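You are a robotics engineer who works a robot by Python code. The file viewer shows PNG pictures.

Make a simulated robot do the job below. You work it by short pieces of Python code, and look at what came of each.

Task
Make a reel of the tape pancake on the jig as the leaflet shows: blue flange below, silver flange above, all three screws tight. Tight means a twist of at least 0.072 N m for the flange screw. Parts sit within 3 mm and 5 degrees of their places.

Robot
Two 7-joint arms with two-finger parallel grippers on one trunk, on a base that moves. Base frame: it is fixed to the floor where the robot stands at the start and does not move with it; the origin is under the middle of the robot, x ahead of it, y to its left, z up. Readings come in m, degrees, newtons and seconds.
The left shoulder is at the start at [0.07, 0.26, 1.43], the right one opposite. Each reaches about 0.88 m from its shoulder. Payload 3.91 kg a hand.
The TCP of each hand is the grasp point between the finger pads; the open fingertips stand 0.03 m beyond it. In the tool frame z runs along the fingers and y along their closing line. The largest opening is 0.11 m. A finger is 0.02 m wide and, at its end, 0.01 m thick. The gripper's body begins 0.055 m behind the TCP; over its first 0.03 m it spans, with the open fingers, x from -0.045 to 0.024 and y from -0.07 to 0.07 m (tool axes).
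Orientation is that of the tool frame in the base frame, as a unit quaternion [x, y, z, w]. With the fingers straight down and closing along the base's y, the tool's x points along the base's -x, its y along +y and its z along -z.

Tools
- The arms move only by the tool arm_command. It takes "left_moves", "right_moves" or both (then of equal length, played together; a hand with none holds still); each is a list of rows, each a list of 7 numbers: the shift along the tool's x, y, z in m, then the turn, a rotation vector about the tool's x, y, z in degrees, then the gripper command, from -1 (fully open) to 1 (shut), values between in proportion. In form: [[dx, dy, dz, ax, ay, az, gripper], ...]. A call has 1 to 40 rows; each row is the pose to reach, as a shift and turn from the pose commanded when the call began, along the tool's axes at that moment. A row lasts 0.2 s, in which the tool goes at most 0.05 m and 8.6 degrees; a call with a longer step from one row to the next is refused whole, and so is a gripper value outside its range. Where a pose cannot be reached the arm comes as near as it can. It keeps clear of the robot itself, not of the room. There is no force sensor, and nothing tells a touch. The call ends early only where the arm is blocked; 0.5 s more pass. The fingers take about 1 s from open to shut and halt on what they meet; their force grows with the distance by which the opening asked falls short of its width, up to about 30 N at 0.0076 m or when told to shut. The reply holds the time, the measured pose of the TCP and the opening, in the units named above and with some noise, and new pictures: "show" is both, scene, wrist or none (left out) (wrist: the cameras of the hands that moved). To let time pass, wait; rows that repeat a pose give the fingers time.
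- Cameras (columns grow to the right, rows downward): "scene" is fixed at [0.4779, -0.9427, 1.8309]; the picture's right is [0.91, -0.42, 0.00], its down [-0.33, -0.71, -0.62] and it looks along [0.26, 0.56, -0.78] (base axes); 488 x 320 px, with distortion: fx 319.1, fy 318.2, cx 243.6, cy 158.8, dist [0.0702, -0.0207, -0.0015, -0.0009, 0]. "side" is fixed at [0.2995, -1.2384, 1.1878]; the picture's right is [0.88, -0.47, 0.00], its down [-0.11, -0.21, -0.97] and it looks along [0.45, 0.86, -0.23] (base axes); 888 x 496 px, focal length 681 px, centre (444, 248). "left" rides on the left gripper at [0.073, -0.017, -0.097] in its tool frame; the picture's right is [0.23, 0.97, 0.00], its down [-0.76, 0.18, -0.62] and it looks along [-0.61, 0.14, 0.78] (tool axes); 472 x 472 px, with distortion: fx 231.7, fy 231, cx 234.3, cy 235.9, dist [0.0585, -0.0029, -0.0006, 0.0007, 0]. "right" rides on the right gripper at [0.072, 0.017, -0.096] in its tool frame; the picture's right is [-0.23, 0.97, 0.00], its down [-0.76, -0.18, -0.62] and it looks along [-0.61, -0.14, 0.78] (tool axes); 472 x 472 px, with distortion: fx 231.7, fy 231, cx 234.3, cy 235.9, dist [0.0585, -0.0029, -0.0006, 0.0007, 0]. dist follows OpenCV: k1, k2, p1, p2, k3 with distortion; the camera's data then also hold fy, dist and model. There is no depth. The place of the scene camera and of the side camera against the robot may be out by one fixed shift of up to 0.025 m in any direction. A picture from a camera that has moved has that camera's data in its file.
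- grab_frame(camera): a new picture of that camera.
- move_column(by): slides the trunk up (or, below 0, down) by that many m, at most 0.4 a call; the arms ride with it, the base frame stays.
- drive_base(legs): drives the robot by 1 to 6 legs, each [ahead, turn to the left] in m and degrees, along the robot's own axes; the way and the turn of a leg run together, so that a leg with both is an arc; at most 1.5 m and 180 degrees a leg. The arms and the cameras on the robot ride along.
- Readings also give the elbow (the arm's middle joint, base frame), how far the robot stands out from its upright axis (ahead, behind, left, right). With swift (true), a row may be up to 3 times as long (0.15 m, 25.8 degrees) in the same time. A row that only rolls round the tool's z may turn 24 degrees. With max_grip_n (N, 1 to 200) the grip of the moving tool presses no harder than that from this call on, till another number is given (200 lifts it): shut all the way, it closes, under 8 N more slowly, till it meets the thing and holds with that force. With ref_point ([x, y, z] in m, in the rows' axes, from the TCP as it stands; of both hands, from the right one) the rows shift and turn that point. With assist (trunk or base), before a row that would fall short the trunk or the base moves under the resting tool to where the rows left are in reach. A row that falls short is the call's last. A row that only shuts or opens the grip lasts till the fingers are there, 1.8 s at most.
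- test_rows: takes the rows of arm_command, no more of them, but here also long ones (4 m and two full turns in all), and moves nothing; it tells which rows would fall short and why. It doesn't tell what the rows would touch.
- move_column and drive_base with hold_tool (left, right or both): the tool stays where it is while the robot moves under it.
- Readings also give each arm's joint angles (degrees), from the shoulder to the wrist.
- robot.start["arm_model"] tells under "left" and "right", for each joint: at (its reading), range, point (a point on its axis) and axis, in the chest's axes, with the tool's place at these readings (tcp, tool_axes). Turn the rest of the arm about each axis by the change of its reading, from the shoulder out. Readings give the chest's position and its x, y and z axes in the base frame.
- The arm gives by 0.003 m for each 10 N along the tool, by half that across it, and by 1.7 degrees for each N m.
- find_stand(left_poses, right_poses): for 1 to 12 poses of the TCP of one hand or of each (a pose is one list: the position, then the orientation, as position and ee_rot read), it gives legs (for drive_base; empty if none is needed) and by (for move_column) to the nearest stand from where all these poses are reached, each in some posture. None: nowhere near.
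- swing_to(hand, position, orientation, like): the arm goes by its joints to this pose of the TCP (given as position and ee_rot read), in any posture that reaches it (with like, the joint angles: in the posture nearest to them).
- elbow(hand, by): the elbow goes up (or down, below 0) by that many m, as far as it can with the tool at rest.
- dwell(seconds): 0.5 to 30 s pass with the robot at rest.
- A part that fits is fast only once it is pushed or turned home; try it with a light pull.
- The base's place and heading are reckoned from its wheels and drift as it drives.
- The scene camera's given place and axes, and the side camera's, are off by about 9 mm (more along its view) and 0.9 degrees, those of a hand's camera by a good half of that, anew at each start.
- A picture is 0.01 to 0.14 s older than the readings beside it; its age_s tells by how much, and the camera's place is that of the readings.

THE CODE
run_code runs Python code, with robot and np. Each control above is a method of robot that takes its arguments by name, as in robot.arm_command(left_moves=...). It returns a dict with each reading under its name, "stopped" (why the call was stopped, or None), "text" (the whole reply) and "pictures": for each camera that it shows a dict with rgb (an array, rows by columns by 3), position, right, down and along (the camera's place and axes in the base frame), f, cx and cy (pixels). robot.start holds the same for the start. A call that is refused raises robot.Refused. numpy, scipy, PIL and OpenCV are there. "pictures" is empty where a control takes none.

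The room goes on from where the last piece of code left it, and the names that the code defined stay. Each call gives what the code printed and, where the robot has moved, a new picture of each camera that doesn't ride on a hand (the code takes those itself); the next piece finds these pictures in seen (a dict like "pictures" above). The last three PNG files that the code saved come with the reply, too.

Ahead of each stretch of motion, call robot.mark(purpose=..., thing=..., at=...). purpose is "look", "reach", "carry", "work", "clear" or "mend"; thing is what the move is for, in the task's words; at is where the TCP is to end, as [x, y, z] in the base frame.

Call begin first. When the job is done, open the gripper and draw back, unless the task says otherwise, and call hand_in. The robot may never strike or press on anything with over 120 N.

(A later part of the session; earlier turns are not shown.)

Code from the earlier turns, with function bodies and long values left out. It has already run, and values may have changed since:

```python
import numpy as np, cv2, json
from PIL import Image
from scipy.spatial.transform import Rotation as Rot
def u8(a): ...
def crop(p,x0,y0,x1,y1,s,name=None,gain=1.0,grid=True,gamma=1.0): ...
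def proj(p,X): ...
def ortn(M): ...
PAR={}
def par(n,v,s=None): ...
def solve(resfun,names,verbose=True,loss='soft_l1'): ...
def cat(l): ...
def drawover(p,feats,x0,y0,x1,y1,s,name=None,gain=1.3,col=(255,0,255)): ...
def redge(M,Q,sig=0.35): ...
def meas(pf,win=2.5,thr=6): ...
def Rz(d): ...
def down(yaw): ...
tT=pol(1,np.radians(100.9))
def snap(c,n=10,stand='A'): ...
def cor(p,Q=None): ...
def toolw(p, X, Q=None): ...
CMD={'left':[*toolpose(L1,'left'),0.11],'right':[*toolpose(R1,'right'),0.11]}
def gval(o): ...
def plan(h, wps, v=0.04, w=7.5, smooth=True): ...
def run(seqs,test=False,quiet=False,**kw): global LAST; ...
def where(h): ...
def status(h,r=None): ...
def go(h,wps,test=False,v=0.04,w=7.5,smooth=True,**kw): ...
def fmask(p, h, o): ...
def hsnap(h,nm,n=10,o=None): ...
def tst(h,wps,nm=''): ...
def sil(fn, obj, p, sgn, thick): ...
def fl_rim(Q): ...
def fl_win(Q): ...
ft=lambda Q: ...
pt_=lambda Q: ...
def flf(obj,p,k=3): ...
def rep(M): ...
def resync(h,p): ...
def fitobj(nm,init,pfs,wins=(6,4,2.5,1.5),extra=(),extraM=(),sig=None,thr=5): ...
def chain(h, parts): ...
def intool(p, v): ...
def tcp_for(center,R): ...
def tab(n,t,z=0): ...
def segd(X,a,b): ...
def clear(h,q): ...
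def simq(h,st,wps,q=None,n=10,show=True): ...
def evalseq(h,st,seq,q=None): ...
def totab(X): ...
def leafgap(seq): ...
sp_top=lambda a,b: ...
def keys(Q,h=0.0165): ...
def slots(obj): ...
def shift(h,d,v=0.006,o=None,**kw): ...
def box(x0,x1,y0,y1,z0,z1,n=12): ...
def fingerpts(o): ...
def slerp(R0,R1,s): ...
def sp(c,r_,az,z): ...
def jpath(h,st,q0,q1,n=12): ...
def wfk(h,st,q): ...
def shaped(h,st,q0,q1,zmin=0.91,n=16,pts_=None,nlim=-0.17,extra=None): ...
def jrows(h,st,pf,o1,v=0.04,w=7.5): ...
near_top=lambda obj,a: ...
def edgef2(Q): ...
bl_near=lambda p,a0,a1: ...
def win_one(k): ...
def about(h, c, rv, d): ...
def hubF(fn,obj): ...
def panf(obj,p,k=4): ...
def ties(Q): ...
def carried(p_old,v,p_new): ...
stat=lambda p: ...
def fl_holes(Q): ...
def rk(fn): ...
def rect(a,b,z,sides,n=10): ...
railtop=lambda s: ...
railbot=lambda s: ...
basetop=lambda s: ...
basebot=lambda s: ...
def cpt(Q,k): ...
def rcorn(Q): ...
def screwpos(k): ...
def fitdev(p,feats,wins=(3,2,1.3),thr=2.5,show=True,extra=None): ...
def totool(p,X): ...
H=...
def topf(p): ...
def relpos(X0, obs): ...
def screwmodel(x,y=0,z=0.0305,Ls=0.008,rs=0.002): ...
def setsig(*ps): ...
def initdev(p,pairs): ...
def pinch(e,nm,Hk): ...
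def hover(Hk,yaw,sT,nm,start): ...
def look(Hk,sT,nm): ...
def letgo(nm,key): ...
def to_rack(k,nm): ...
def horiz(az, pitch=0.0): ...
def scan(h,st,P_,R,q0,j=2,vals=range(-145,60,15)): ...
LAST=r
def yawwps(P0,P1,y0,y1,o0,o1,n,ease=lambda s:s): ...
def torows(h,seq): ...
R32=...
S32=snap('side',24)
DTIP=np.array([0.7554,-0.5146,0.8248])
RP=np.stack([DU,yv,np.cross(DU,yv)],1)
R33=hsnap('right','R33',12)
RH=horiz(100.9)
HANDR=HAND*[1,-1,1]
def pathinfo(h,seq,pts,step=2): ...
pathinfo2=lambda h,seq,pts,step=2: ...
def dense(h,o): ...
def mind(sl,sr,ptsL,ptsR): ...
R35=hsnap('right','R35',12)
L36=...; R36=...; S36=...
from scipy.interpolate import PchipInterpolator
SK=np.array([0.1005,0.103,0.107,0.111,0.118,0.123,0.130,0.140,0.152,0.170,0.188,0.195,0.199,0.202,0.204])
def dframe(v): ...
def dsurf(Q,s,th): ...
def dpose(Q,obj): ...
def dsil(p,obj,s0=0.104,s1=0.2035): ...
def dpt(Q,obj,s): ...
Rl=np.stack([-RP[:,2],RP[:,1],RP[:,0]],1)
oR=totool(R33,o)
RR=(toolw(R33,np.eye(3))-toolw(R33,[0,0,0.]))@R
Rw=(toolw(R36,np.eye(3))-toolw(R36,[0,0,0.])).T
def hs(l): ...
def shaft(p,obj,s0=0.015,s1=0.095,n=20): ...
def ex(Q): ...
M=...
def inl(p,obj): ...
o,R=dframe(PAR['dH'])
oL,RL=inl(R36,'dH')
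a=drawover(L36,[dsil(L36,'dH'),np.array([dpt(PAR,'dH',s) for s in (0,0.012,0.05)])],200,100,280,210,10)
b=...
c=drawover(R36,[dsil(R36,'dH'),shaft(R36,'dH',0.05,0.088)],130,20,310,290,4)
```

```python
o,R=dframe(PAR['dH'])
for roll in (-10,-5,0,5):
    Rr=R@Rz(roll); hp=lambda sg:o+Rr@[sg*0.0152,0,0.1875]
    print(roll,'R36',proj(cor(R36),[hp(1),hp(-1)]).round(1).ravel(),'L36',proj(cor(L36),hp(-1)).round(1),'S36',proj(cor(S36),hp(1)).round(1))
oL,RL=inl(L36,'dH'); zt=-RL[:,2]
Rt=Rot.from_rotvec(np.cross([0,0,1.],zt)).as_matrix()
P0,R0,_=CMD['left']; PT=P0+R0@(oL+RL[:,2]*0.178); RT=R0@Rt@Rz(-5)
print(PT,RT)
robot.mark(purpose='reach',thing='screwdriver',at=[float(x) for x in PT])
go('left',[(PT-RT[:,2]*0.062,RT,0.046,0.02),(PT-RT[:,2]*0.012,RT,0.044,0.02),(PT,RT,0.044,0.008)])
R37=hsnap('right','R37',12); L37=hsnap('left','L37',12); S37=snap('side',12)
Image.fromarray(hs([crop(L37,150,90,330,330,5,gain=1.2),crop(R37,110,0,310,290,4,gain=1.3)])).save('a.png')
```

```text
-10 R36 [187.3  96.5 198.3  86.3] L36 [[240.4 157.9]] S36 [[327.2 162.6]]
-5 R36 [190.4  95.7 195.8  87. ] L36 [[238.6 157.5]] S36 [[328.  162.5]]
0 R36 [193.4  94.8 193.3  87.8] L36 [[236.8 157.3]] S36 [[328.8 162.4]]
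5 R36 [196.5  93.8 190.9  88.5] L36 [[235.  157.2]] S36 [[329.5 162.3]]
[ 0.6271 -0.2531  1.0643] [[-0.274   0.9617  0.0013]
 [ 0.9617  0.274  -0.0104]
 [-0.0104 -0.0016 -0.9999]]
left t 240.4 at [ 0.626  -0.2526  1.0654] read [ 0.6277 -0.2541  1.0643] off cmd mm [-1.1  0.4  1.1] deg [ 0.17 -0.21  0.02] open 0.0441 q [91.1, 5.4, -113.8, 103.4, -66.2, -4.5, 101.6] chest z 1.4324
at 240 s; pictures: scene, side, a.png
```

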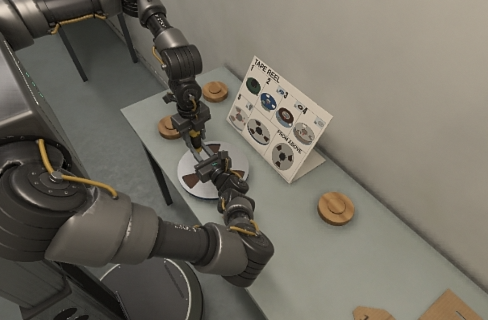

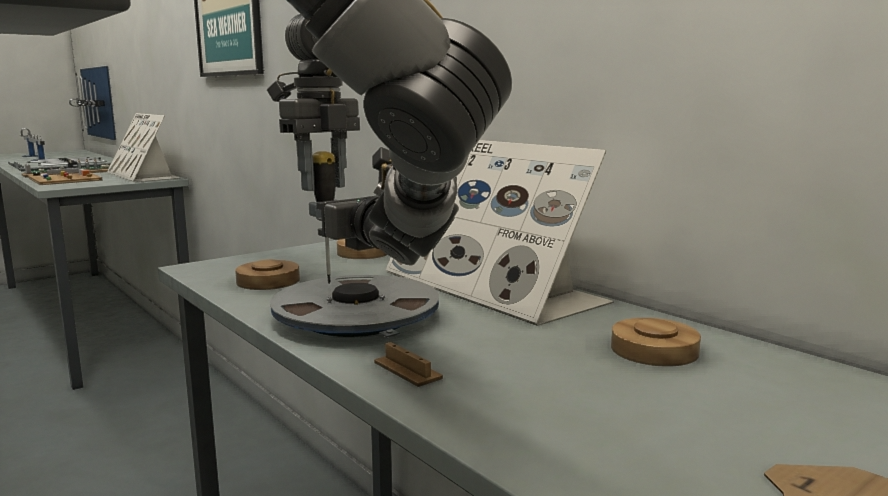

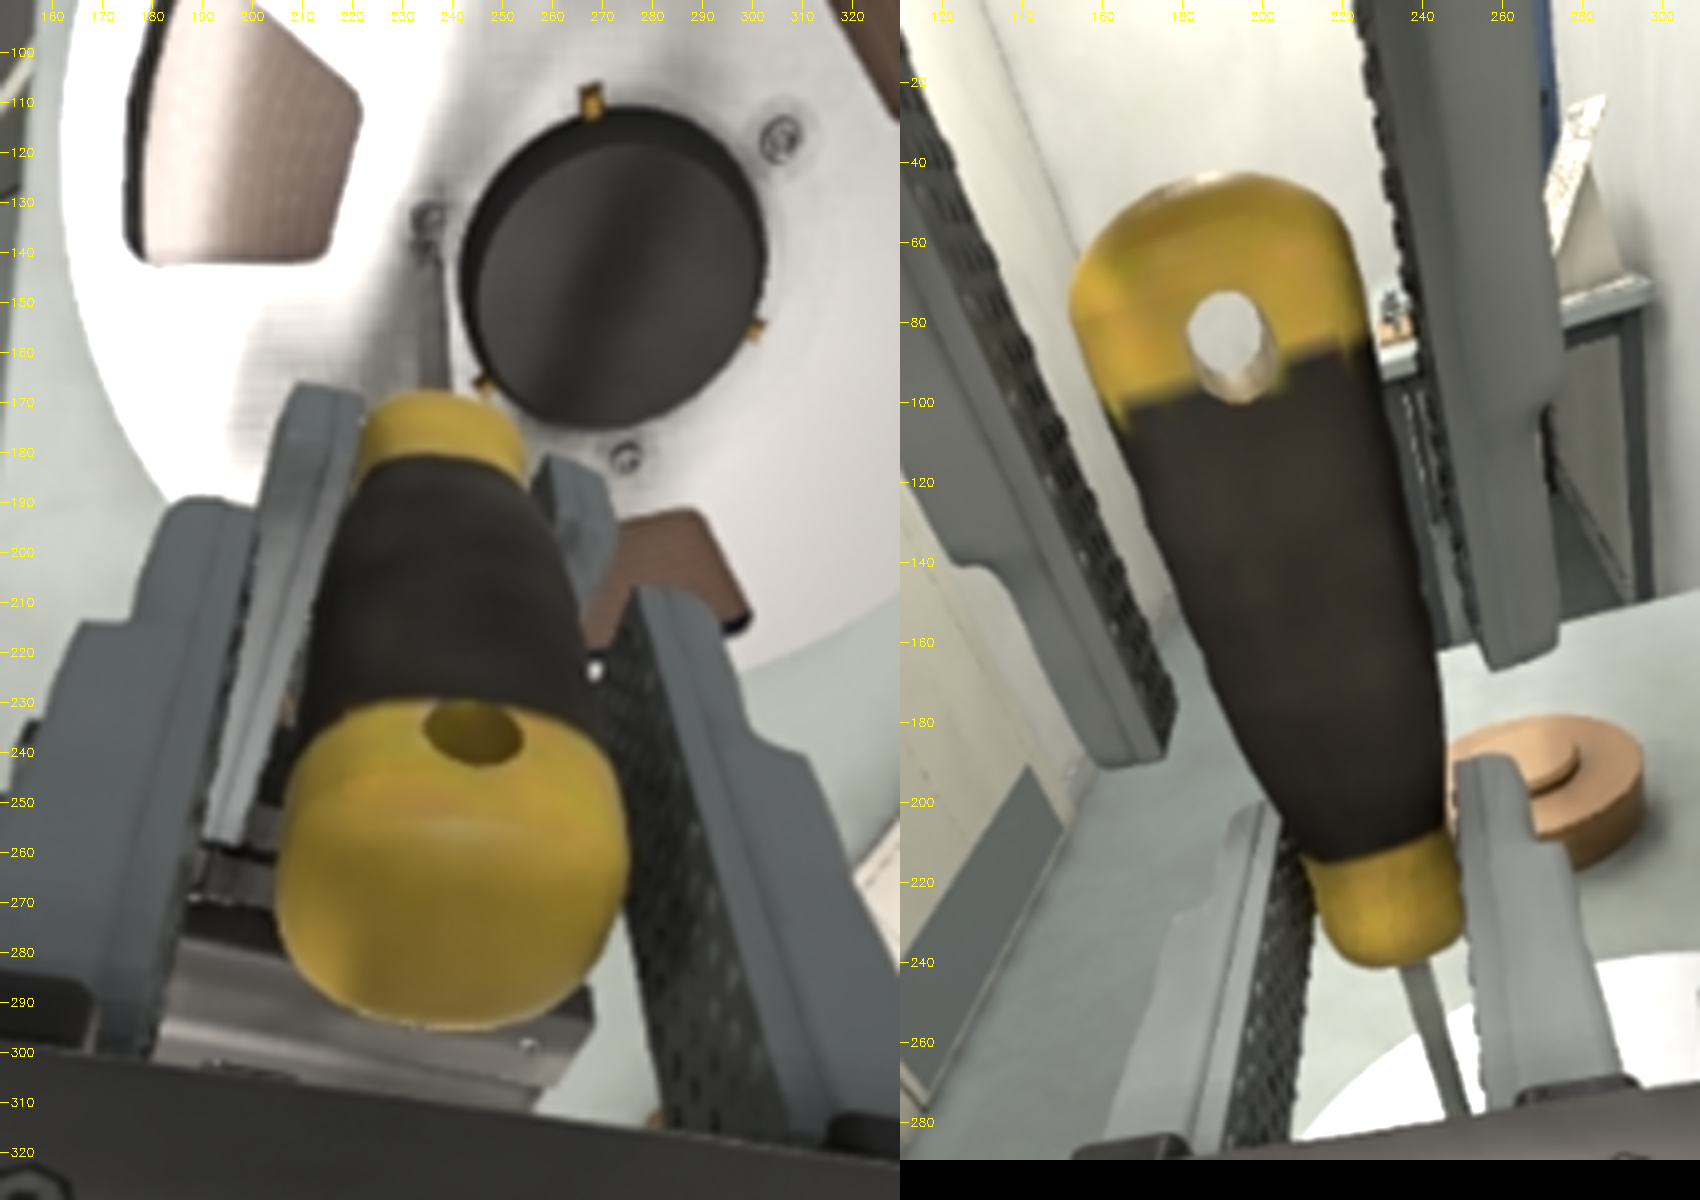

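```python
setsig(R37,L37)
fitdev(L37,topf(L37),show=False)
for w in (2.5,1.8,1.3):
    M=meas([(R36,[dsil(R36,'dH'),shaft(R36,'dH',0.05,0.088)]),(L36,[dsil(L36,'dH')]+topf(L36)),(L37,[dsil(L37,'dH')]+topf(L37)),(S36,[dsil(S36,'dH',0.132),shaft(S36,'dH',0.015,0.05)])],w,5)
    solve(lambda Q:np.r_[redge(M,Q,0.5),ex(Q)],['dH','d_R36','d_L36','d_L37','rsh'],verbose=(w==1.3),loss='cauchy')
rep(M)
oL,RL=inl(L37,'dH'); print('in left: tip',oL,'axis',RL[:,2],'handle mid',oL+RL[:,2]*0.175,'hole',RL[:,0])
print('left true',toolw(L37,[0,0,0.]),CMD['left'][0])
fp=toolw(L37,np.array([[sx*0.0097,sy*0.0441/2,z] for sx in(-1,1) for sy in(-1,1) for z in np.linspace(-0.03,0.03,13)]))
Image.fromarray(hs([drawover(L37,[dsil(L37,'dH'),fp,np.array([dpt(PAR,'dH',s) for s in (0,0.012,0.05)])],170,120,310,310,6),drawover(R36|{'rgb':R37['rgb']},[dsil(R36,'dH'),fp],110,0,310,290,4)])).save('a.png')
```

```text
dH [ 0.6294 -0.2546  0.8877 -0.0066 -0.01   -1.252 ] +- [0.0001 0.0003 0.0002 0.0017 0.0013 0.0227]
d_R36 [ 0.0017 -0.0011 -0.0004  0.0001  0.0007 -0.    ] +- [0.0001 0.0003 0.0002 0.0012 0.001  0.0012]
d_L36 [ 0.002  -0.0001 -0.0004  0.0015  0.0016  0.0015] +- [0.0001 0.0002 0.0002 0.0008 0.0005 0.0009]
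d_L37 [ 0.0018 -0.0006 -0.0003  0.0005  0.001   0.0018] +- [0.0001 0.0002 0.0001 0.0008 0.0005 0.0008]
rsh [0.0028] +- [0.0001]
R36 95 0.05 0.26; R36 19 -0.07 0.11; L36 127 0.06 0.22; L36 117 -0.05 0.07; L36 78 0.18 0.20; L36 20 -0.13 0.16; L36 22 -0.70 0.70; L37 103 -0.24 0.33; L37 92 0.08 0.09; L37 63 0.16 0.21; L37 23 -0.35 0.35; L37 22 -0.47 0.50; side 142 0.07 0.10; side 40 -0.03 0.10; 
in left: tip [-0.0003  0.0009  0.1774] axis [ 0.0032  0.0009 -1.    ] handle mid [0.0003 0.0011 0.0024] hole [-0.9992  0.0392 -0.0032]
left true [ 0.6277 -0.2533  1.0651] [ 0.6271 -0.2531  1.0643]
at 240 s; pictures: a.png
```

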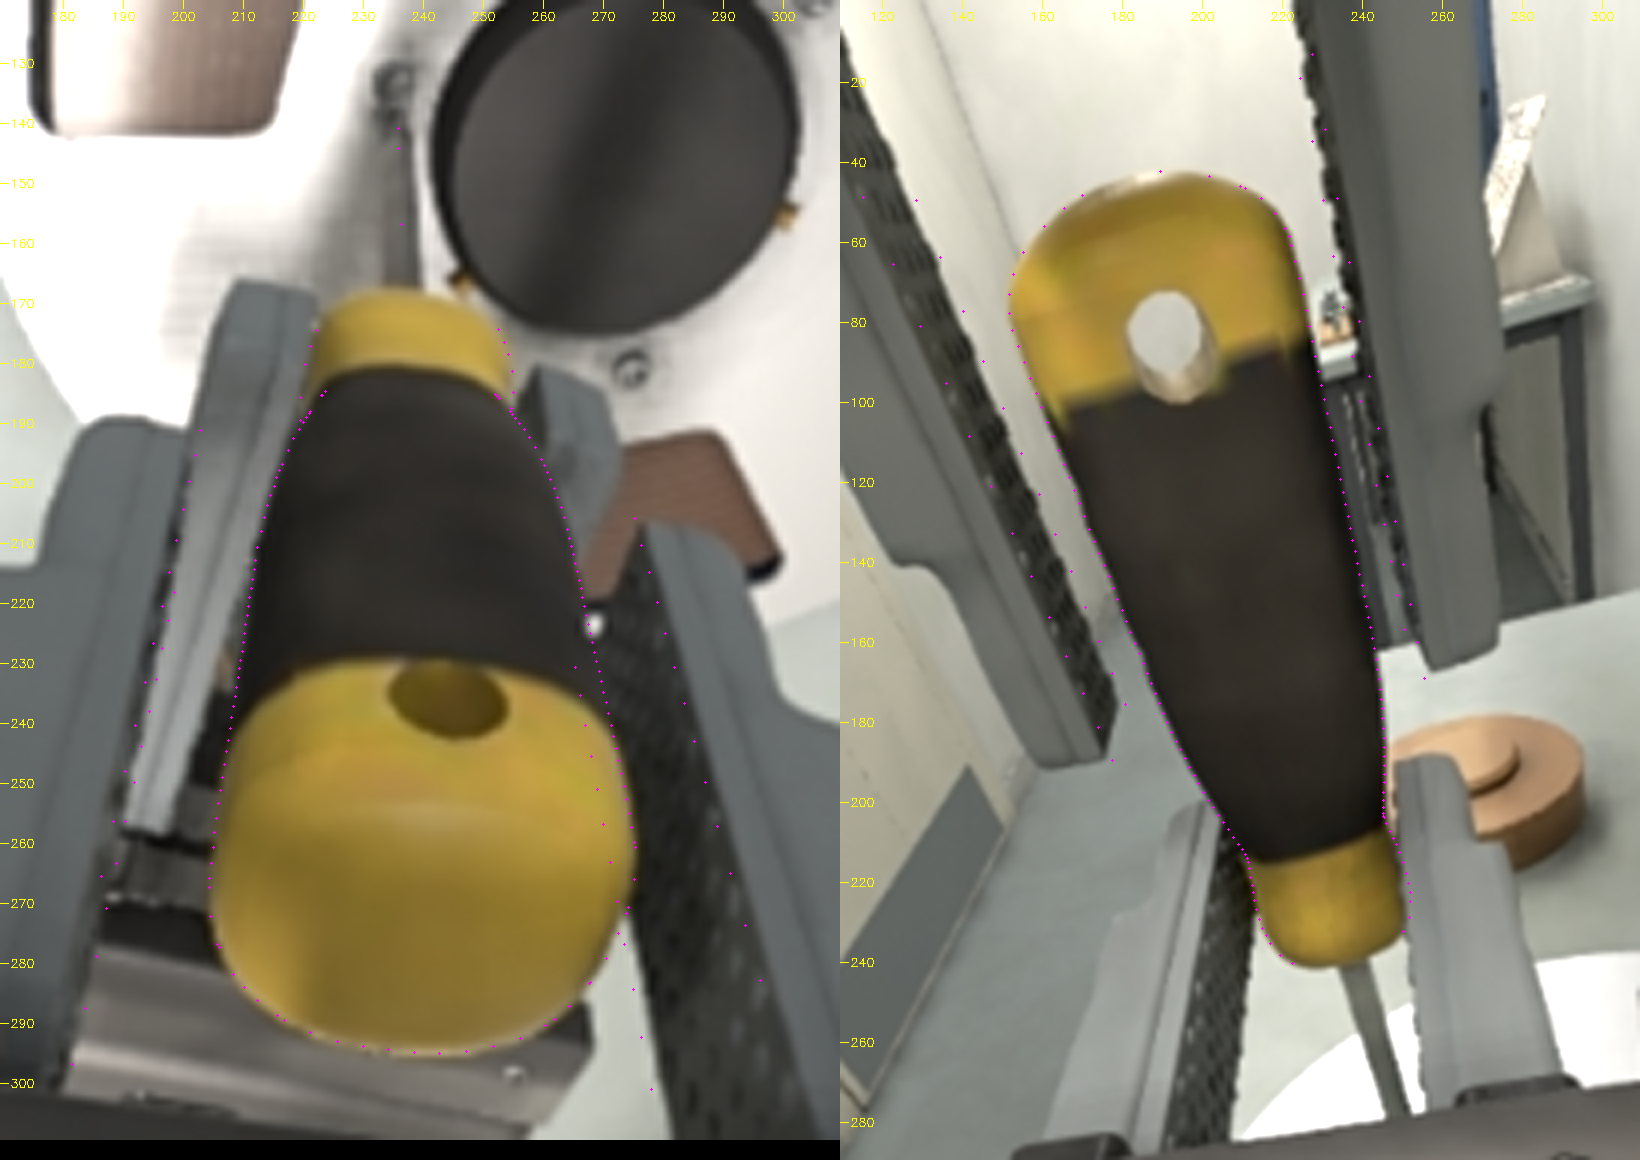

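```python
P0,R0,_=CMD['left']; P1=P0+R0[:,1]*0.001
run({'left':[(P1,R0,0.038),(P1,R0,0.0),(P1,R0,0.0)]},max_grip_n=12)
print(LAST['left_opening'])
if 0.027<LAST['left_opening']<0.035:
    robot.mark(purpose='clear',thing='screwdriver',at=[float(x) for x in CMD['right'][0]])
    run({'right':[(CMD['right'][0],CMD['right'][1],0.045)]})
R38=hsnap('right','R38',12); L38=hsnap('left','L38',12); S38=snap('side',12)
Image.fromarray(hs([crop(L38,150,90,330,330,5,gain=1.2),crop(R38,110,0,310,290,4,gain=1.3)])).save('a.png')
```

```text
left t 241.7 at [ 0.6266 -0.2528  1.0642] read [ 0.6285 -0.2534  1.0652] off cmd mm [-1.4 -0.  -0.1] deg [ 0.18 -0.17  0.01] open 0.0326 q [91.0, 5.4, -113.8, 103.1, -66.2, -4.5, 101.4] chest z 1.4324
0.0326
right t 242.5 at [ 0.632  -0.2743  1.007 ] read [ 0.6334 -0.2745  1.0063] off cmd mm [-0.4  0.2  0.3] deg [-0.23 -0.04 -0.03] open 0.0446 q [44.1, 24.6, -96.5, 78.1, 7.3, 36.0, -134.3] chest z 1.4324
at 243 s; pictures: scene, side, a.png
```

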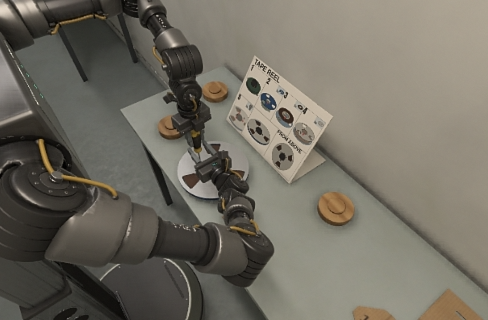

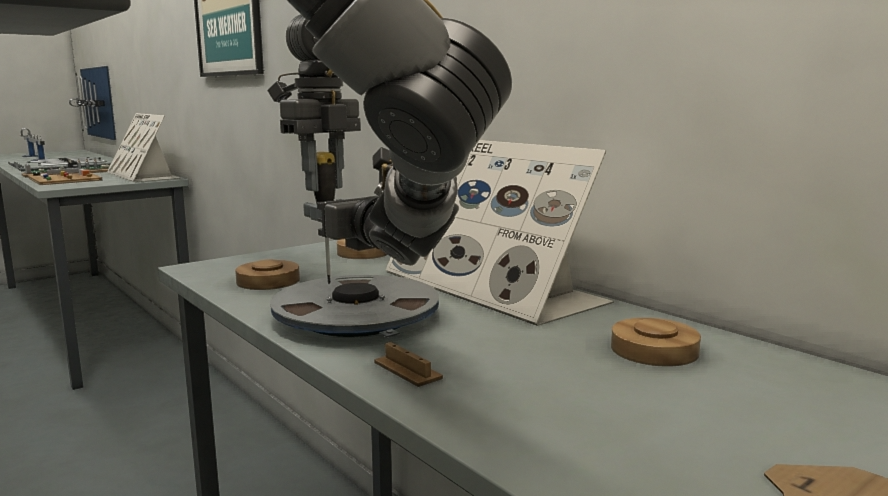

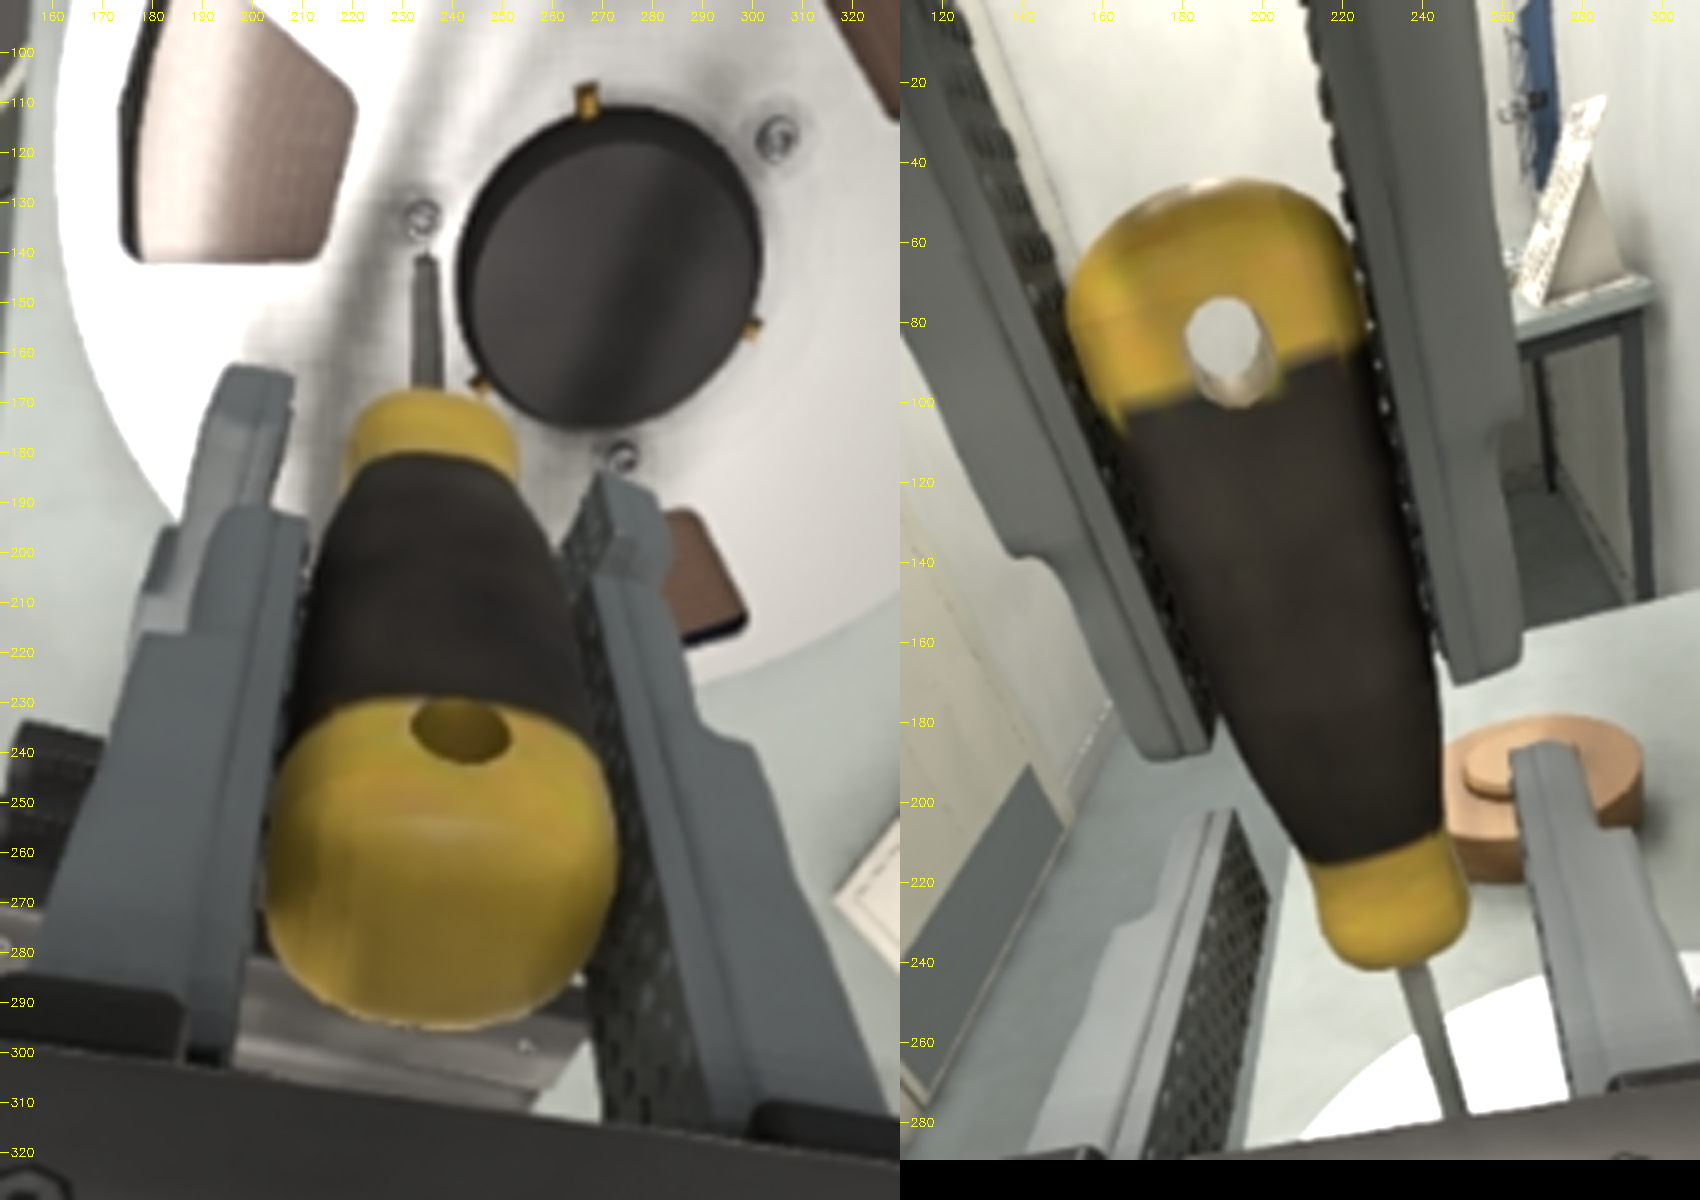

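```python
setsig(R38,L38)
HOVER={'left':list(CMD['left']),'right':list(CMD['right'])}
fitdev(L38,topf(L38),show=False)
PAR['d_R38']=PAR['d_R36']+np.r_[R36['tp']-R38['tp'],0,0,0]
par('dH2',PAR['dH'],[.002]*3+[.02]*3)
def ex2(Q): return np.r_[(toolw(R38,[0,0,0.],Q)-toolw(R36,[0,0,0.],Q))/0.0002]
for w in (2.5,1.8,1.3):
    M=meas([(R38,[dsil(R38,'dH2'),shaft(R38,'dH2',0.05,0.088)]),(L38,[dsil(L38,'dH2'),shaft(L38,'dH2',0.015,0.06)]+topf(L38)),(S38,[dsil(S38,'dH2',0.132,0.147),shaft(S38,'dH2',0.015,0.05)])],w,5)
    solve(lambda Q:np.r_[redge(M,Q,0.5),ex2(Q)],['dH2','d_R38','d_L38'],verbose=(w==1.3),loss='cauchy')
rep(M)
oL,RL=inl(L38,'dH2'); print('in left: tip',oL,'axis',RL[:,2],'handle mid',oL+RL[:,2]*0.175,'hole',RL[:,0])
print('left true',toolw(L38,[0,0,0.]),CMD['left'][0])
DINL=(oL,RL)
ROB=horiz(100.9)@Rz(90); print(ROB)
def obspose(i): 
    n_,t_=totab(H[i]); return tab(n_-0.035,t_+0.02,0.933)
P0=CMD['right'][0]
wps=[(P0-tT*0.042,RH,0.045,0.02),(tab(-0.066,-0.068,0.975),slerp(RH,ROB,0.5),0.04),(tab(-0.083,-0.05,0.94),ROB,0.03),(obspose(0),ROB,0.03,0.025)]
seqO=plan('right',wps); pathinfo('right',seqO,HANDR)
def handpts(h,o):
    B=np.array([[x,y,z] for x in np.linspace(-0.045,0.024,8) for y in np.linspace(-0.058,0.058,13) for z in np.linspace(-0.1,-0.055,6) if x>-0.024 or abs(y)<0.025])
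    Fg=np.array([[x,sy*(o/2+d),z] for x in(-0.01,0,0.01) for sy in(-1,1) for d in(0,0.007,0.014) for z in np.linspace(-0.055,0.03,18)])
    sg=-1 if h=='left' else 1
    Cm=np.array([[x,sg*y,z] for x in np.linspace(0.05,0.097,5) for y in np.linspace(-0.003,0.037,5) for z in np.linspace(-0.125,-0.08,5)])
    Wr=np.array([[0.045*np.cos(a),0.045*np.sin(a),z] for a in np.linspace(0,6.28,16) for z in np.linspace(-0.26,-0.1,9)])
    return np.vstack([B,Fg,Cm,Wr])
def axclear(seq,xy):
    out=[]
    for p,R,o in seq:
        W=handpts('right',o)@R.T+p; out.append(np.linalg.norm(W[:,:2]-xy,axis=1).min())
    return np.round(out,3)
print(axclear(seqO,H[0][:2])); run({'right':seqO},test=True);
```

```text
dH2 [ 0.6292 -0.2547  0.8877 -0.006  -0.0086 -1.2574] +- [0.0001 0.0002 0.0002 0.0014 0.0016 0.0178]
d_R38 [ 0.0013 -0.0007 -0.0003 -0.0005  0.0011 -0.0001] +- [0.0001 0.0002 0.0002 0.0012 0.0009 0.0012]
d_L38 [ 0.0024 -0.0007  0.0006  0.0017  0.0005  0.002 ] +- [0.0001 0.0002 0.0001 0.0009 0.0006 0.0008]
R38 131 -0.00 0.22; R38 23 0.04 0.11; L38 52 -0.15 0.21; L38 40 -0.08 0.14; L38 98 0.02 0.06; L38 63 0.20 0.22; L38 23 -0.27 0.27; L38 23 -0.16 0.61; side 135 0.05 0.08; side 40 -0.03 0.06; 
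in left: tip [-0.0002 -0.0004  0.1768] axis [ 0.0038  0.0017 -1.    ] handle mid [ 0.0004 -0.0001  0.0018] hole [-0.9994  0.0333 -0.0038]
left true [ 0.6289 -0.2535  1.0644] [ 0.628  -0.2528  1.0643]
[[ 0.982   0.     -0.1891]
 [ 0.1891  0.      0.982 ]
 [ 0.     -1.      0.    ]]
20 rows worst 0.0000 margin 38 [0.1603 0.1388]
0 n,t [-0.047 -0.023] z 1.007 lowest [ 0.009 -0.078] 0.985 leaflet 0.288 [  44.   25.  -96.   79.    7.   36. -134.]
2 n,t [-0.047 -0.048] z 1.007 lowest [ 0.009 -0.103] 0.985 leaflet 0.288 [  44.   28.  -97.   80.    8.   38. -134.]
4 n,t [-0.051 -0.063] z 1.001 lowest [ 0.002 -0.118] 0.972 leaflet 0.287 [  43.   29.  -95.   80.    6.   39. -128.]
6 n,t [-0.057 -0.065] z 0.991 lowest [-0.013 -0.12 ] 0.949 leaflet 0.290 [  40.   29.  -92.   79.    3.   40. -116.]
8 n,t [-0.063 -0.067] z 0.980 lowest [-0.032 -0.122] 0.929 leaflet 0.290 [  38.   29.  -89.   77.   -1.   41. -105.]
10 n,t [-0.069 -0.065] z 0.969 lowest [-0.052 -0.165] 0.911 leaflet 0.277 [ 36.  28. -86.  76.  -4.  42. -93.]
12 n,t [-0.075 -0.059] z 0.958 lowest [-0.073 -0.114] 0.897 leaflet 0.257 [ 33.  27. -83.  74.  -8.  43. -81.]
14 n,t [-0.08  -0.053] z 0.946 lowest [-0.095 -0.108] 0.887 leaflet 0.243 [ 31.  25. -80.  71. -12.  43. -70.]
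16 n,t [-0.083 -0.027] z 0.938 lowest [-0.105 -0.082] 0.882 leaflet 0.238 [ 31.  21. -79.  68. -14.  42. -65.]
18 n,t [-0.083  0.014] z 0.934 lowest [-0.105 -0.041] 0.878 leaflet 0.235 [ 31.  16. -79.  64. -13.  41. -65.]
19 n,t [-0.082  0.02 ] z 0.933 lowest [-0.104 -0.035] 0.877 leaflet 0.235 [ 31.  15. -79.  63. -13.  41. -65.]
[0.023 0.023 0.029 0.036 0.037 0.036 0.036 0.036 0.037 0.037 0.035 0.032 0.03  0.029 0.03  0.028 0.025 0.025 0.025 0.025]
20 rows: every row is in reach
at 243 s; pictures: scene, side
```

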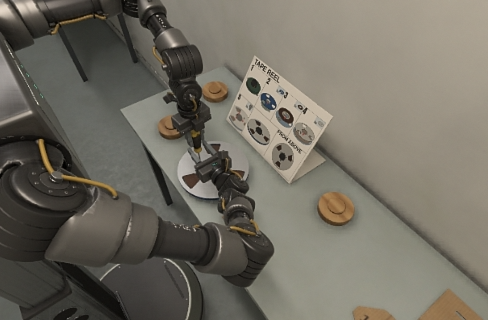

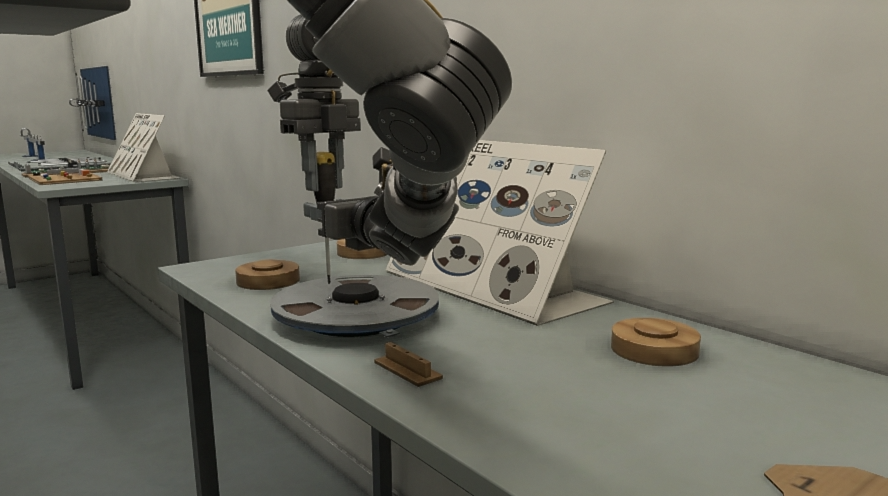

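```python
TIP=np.array([-0.0002,-0.0004,0.1768])
CMD['left'][0]=toolw(L38,[0,0,0.]); 
Rtrue=(toolw(L38,np.eye(3))-toolw(L38,[0,0,0.])).T; print('left true vs cmd deg',np.degrees(Rot.from_matrix(Rtrue@CMD['left'][1].T).as_rotvec()))
CMD['left'][1]=ortn(Rtrue)
def lpose(X,yaw): R=down(yaw); return np.array(X)-R@TIP,R
Pl,Rl=lpose(np.r_[H[0][:2],0.8705],281.0)
sl=[tuple(CMD['left'])]*8+plan('left',[(Pl,Rl,0.0,0.003)])
robot.mark(purpose='carry',thing='screwdriver',at=[float(x) for x in Pl])
run({'left':sl,'right':seqO})
R39=hsnap('right','R39',16); L39=hsnap('left','L39',12); S39=snap('side',8); setsig(R39,L39)
crop(R39,0,0,472,472,3,'a.png',gain=1.2); crop(L39,150,90,330,330,5,'b.png',gain=1.2);
```

```text
left true vs cmd deg [ 0.3062 -0.1387  0.149 ]
left t 246.9 at [ 0.628 -0.254  1.049] read [ 0.628  -0.2557  1.0488] off cmd mm [-1.   0.7  1.7] deg [-0.18 -0.06  0.19] open 0.0326 q [90.1, 4.4, -116.2, 101.3, -63.9, -4.9, 95.9] chest z 1.4328
right t 246.9 at [ 0.5904 -0.2411  0.9346] read [ 0.5904 -0.2419  0.9355] off cmd mm [-0.   0.8  1.6] deg [ 0.13  0.08 -0.04] open 0.0308 q [30.6, 14.8, -79.0, 63.0, -13.8, 41.2, -65.6] chest z 1.4328
at 247 s; pictures: scene, side, a.png, b.png
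```

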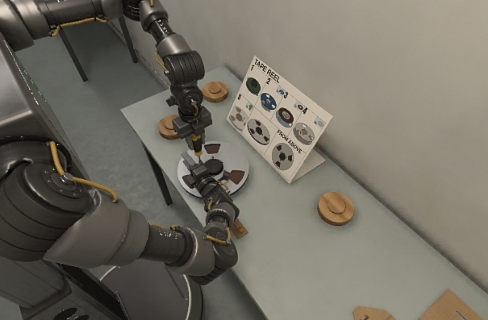

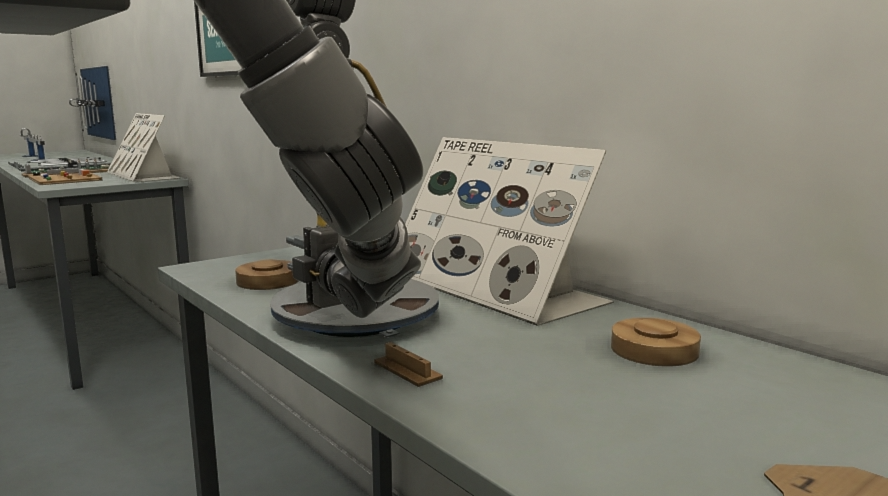

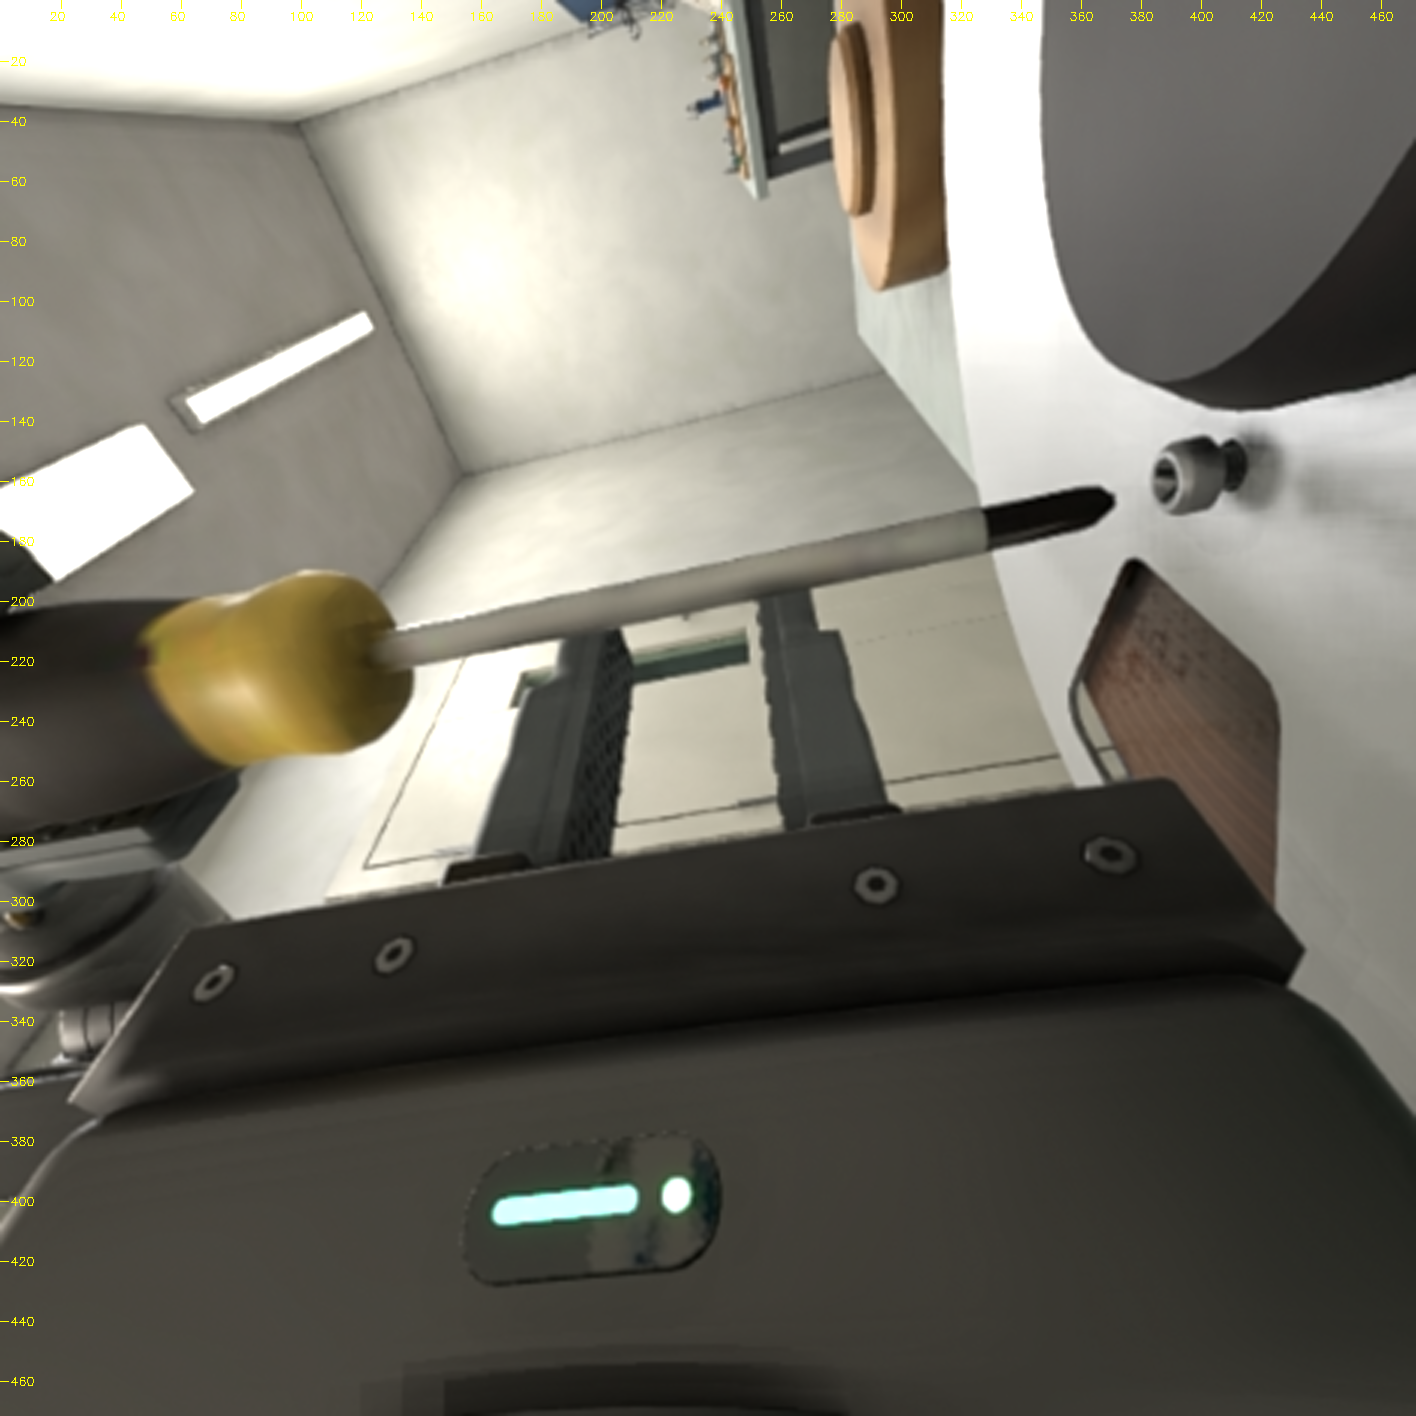

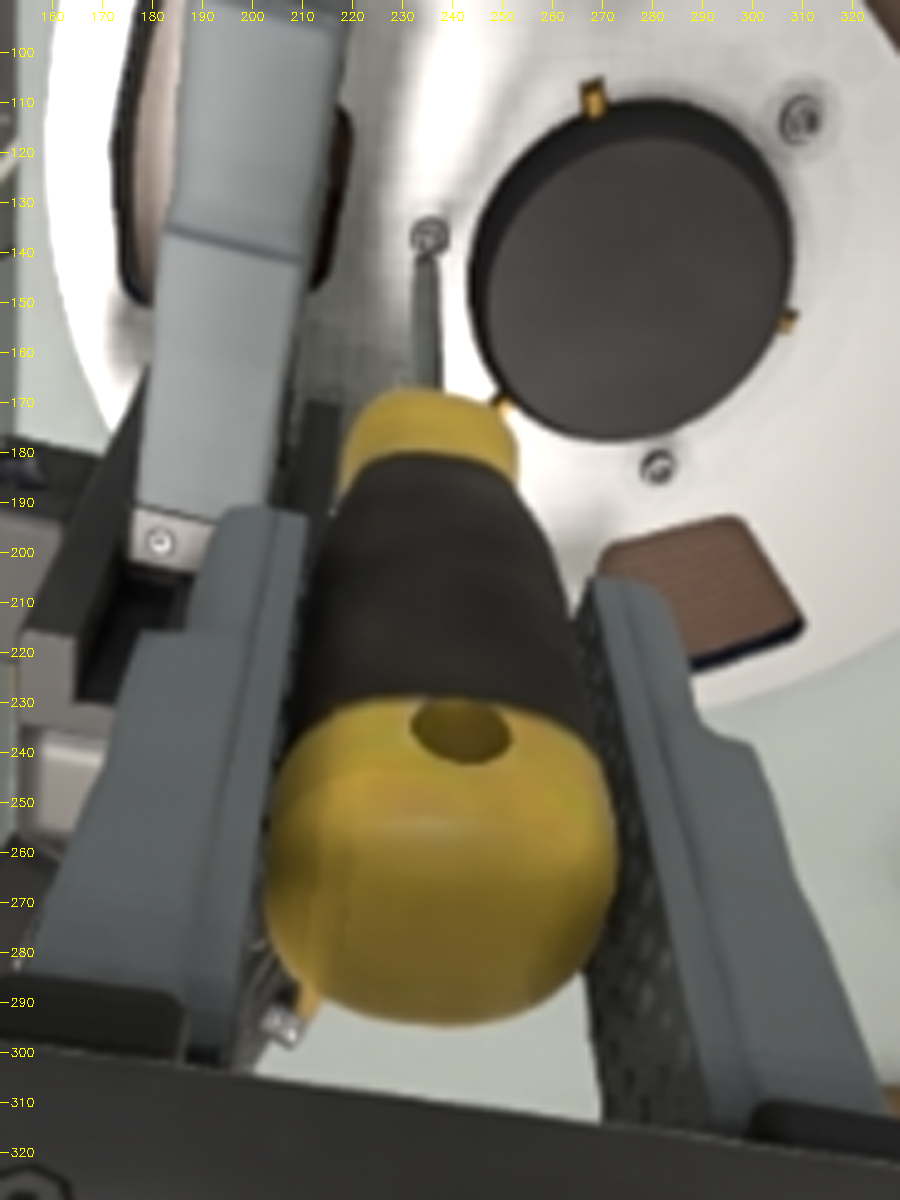

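```python
def vview(p,X0,hw=0.009,z0=0.852,z1=0.890,res=0.00004,gain=1.2,gamma=0.8,lines=True,marks=()):
    q=cor(p); d=np.r_[(X0-q['position'])[:2],0]; d/=np.linalg.norm(d); u=np.array([d[1],-d[0],0])
    us=(np.arange(int(2*hw/res))+0.5)*res-hw; zs=z1-(np.arange(int((z1-z0)/res))+0.5)*res
    U,Z=np.meshgrid(us,zs); W=np.r_[X0[:2],0]+U[...,None]*u+Z[...,None]*np.array([0,0,1.])
    uv=proj(q,W.reshape(-1,3)).reshape(*U.shape,2).astype(np.float32)
    a=cv2.remap(np.asarray(p['rgb'],np.float32),uv[...,0],uv[...,1],cv2.INTER_CUBIC)
    a=u8(255*(np.clip(a*gain,0,255)/255)**gamma).copy()
    if lines:
        for z in np.arange(np.ceil(z0*1000),z1*1000):
            i=int((z1-z/1000)/res); cv2.line(a,(0,i),(14 if z%5==0 else 7,i),(255,255,0),1)
            if z%5==0: cv2.putText(a,'%d'%z,(16,i+4),0,0.4,(255,0,0),1)
        for x in range(-int(hw*1000),int(hw*1000)+1):
            j=int((x/1000+hw)/res); cv2.line(a,(j,a.shape[0]-(16 if x%5==0 else 8)),(j,a.shape[0]),(255,0,0),1); cv2.line(a,(j,0),(j,16 if x%5==0 else 8),(255,0,0),1)
    for X in marks:
        for Y in np.atleast_2d(X):
            v=Y-q['position']; Yp=q['position']+v*((X0-q['position'])@d)/(v@d)
            cv2.circle(a,(int(round(((Yp-X0)@u+hw)/res)),int(round((z1-Yp[2])/res))),1,(255,0,255),-1)
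    return a
fitdev(R39,topf(R39),wins=(5,3,2,1.3))
fitdev(L39,topf(L39))
drawover(R39,topf(R39),290,0,472,310,4,'b.png')
Image.fromarray(hs([vview(R39,H[0],res=0.00003),vview(R39,H[0],res=0.00003,gain=4,gamma=0.8)])).save('a.png')
print('tip by left',toolw(L39,TIP),cor(R39)['position'])
```

```text
R39 33 0.10 0.13; R39 6 0.91 0.91; R39 3 -0.11 0.64; R39 9 -0.35 0.35; 
dev [ 0.0005 -0.0022 -0.0008 -0.0002  0.0014 -0.    ] TCP [ 0.5909 -0.2433  0.9338]
L39 91 -0.00 0.06; L39 55 0.13 0.24; L39 24 -0.33 0.33; L39 22 -0.56 0.56; 
dev [ 0.0003 -0.0009 -0.0008 -0.0004  0.0004  0.002 ] TCP [ 0.6283 -0.2549  1.0483]
tip by left [ 0.628  -0.2558  0.8715] [ 0.6901 -0.3316  0.9115]
at 247 s; pictures: b.png, a.png
```

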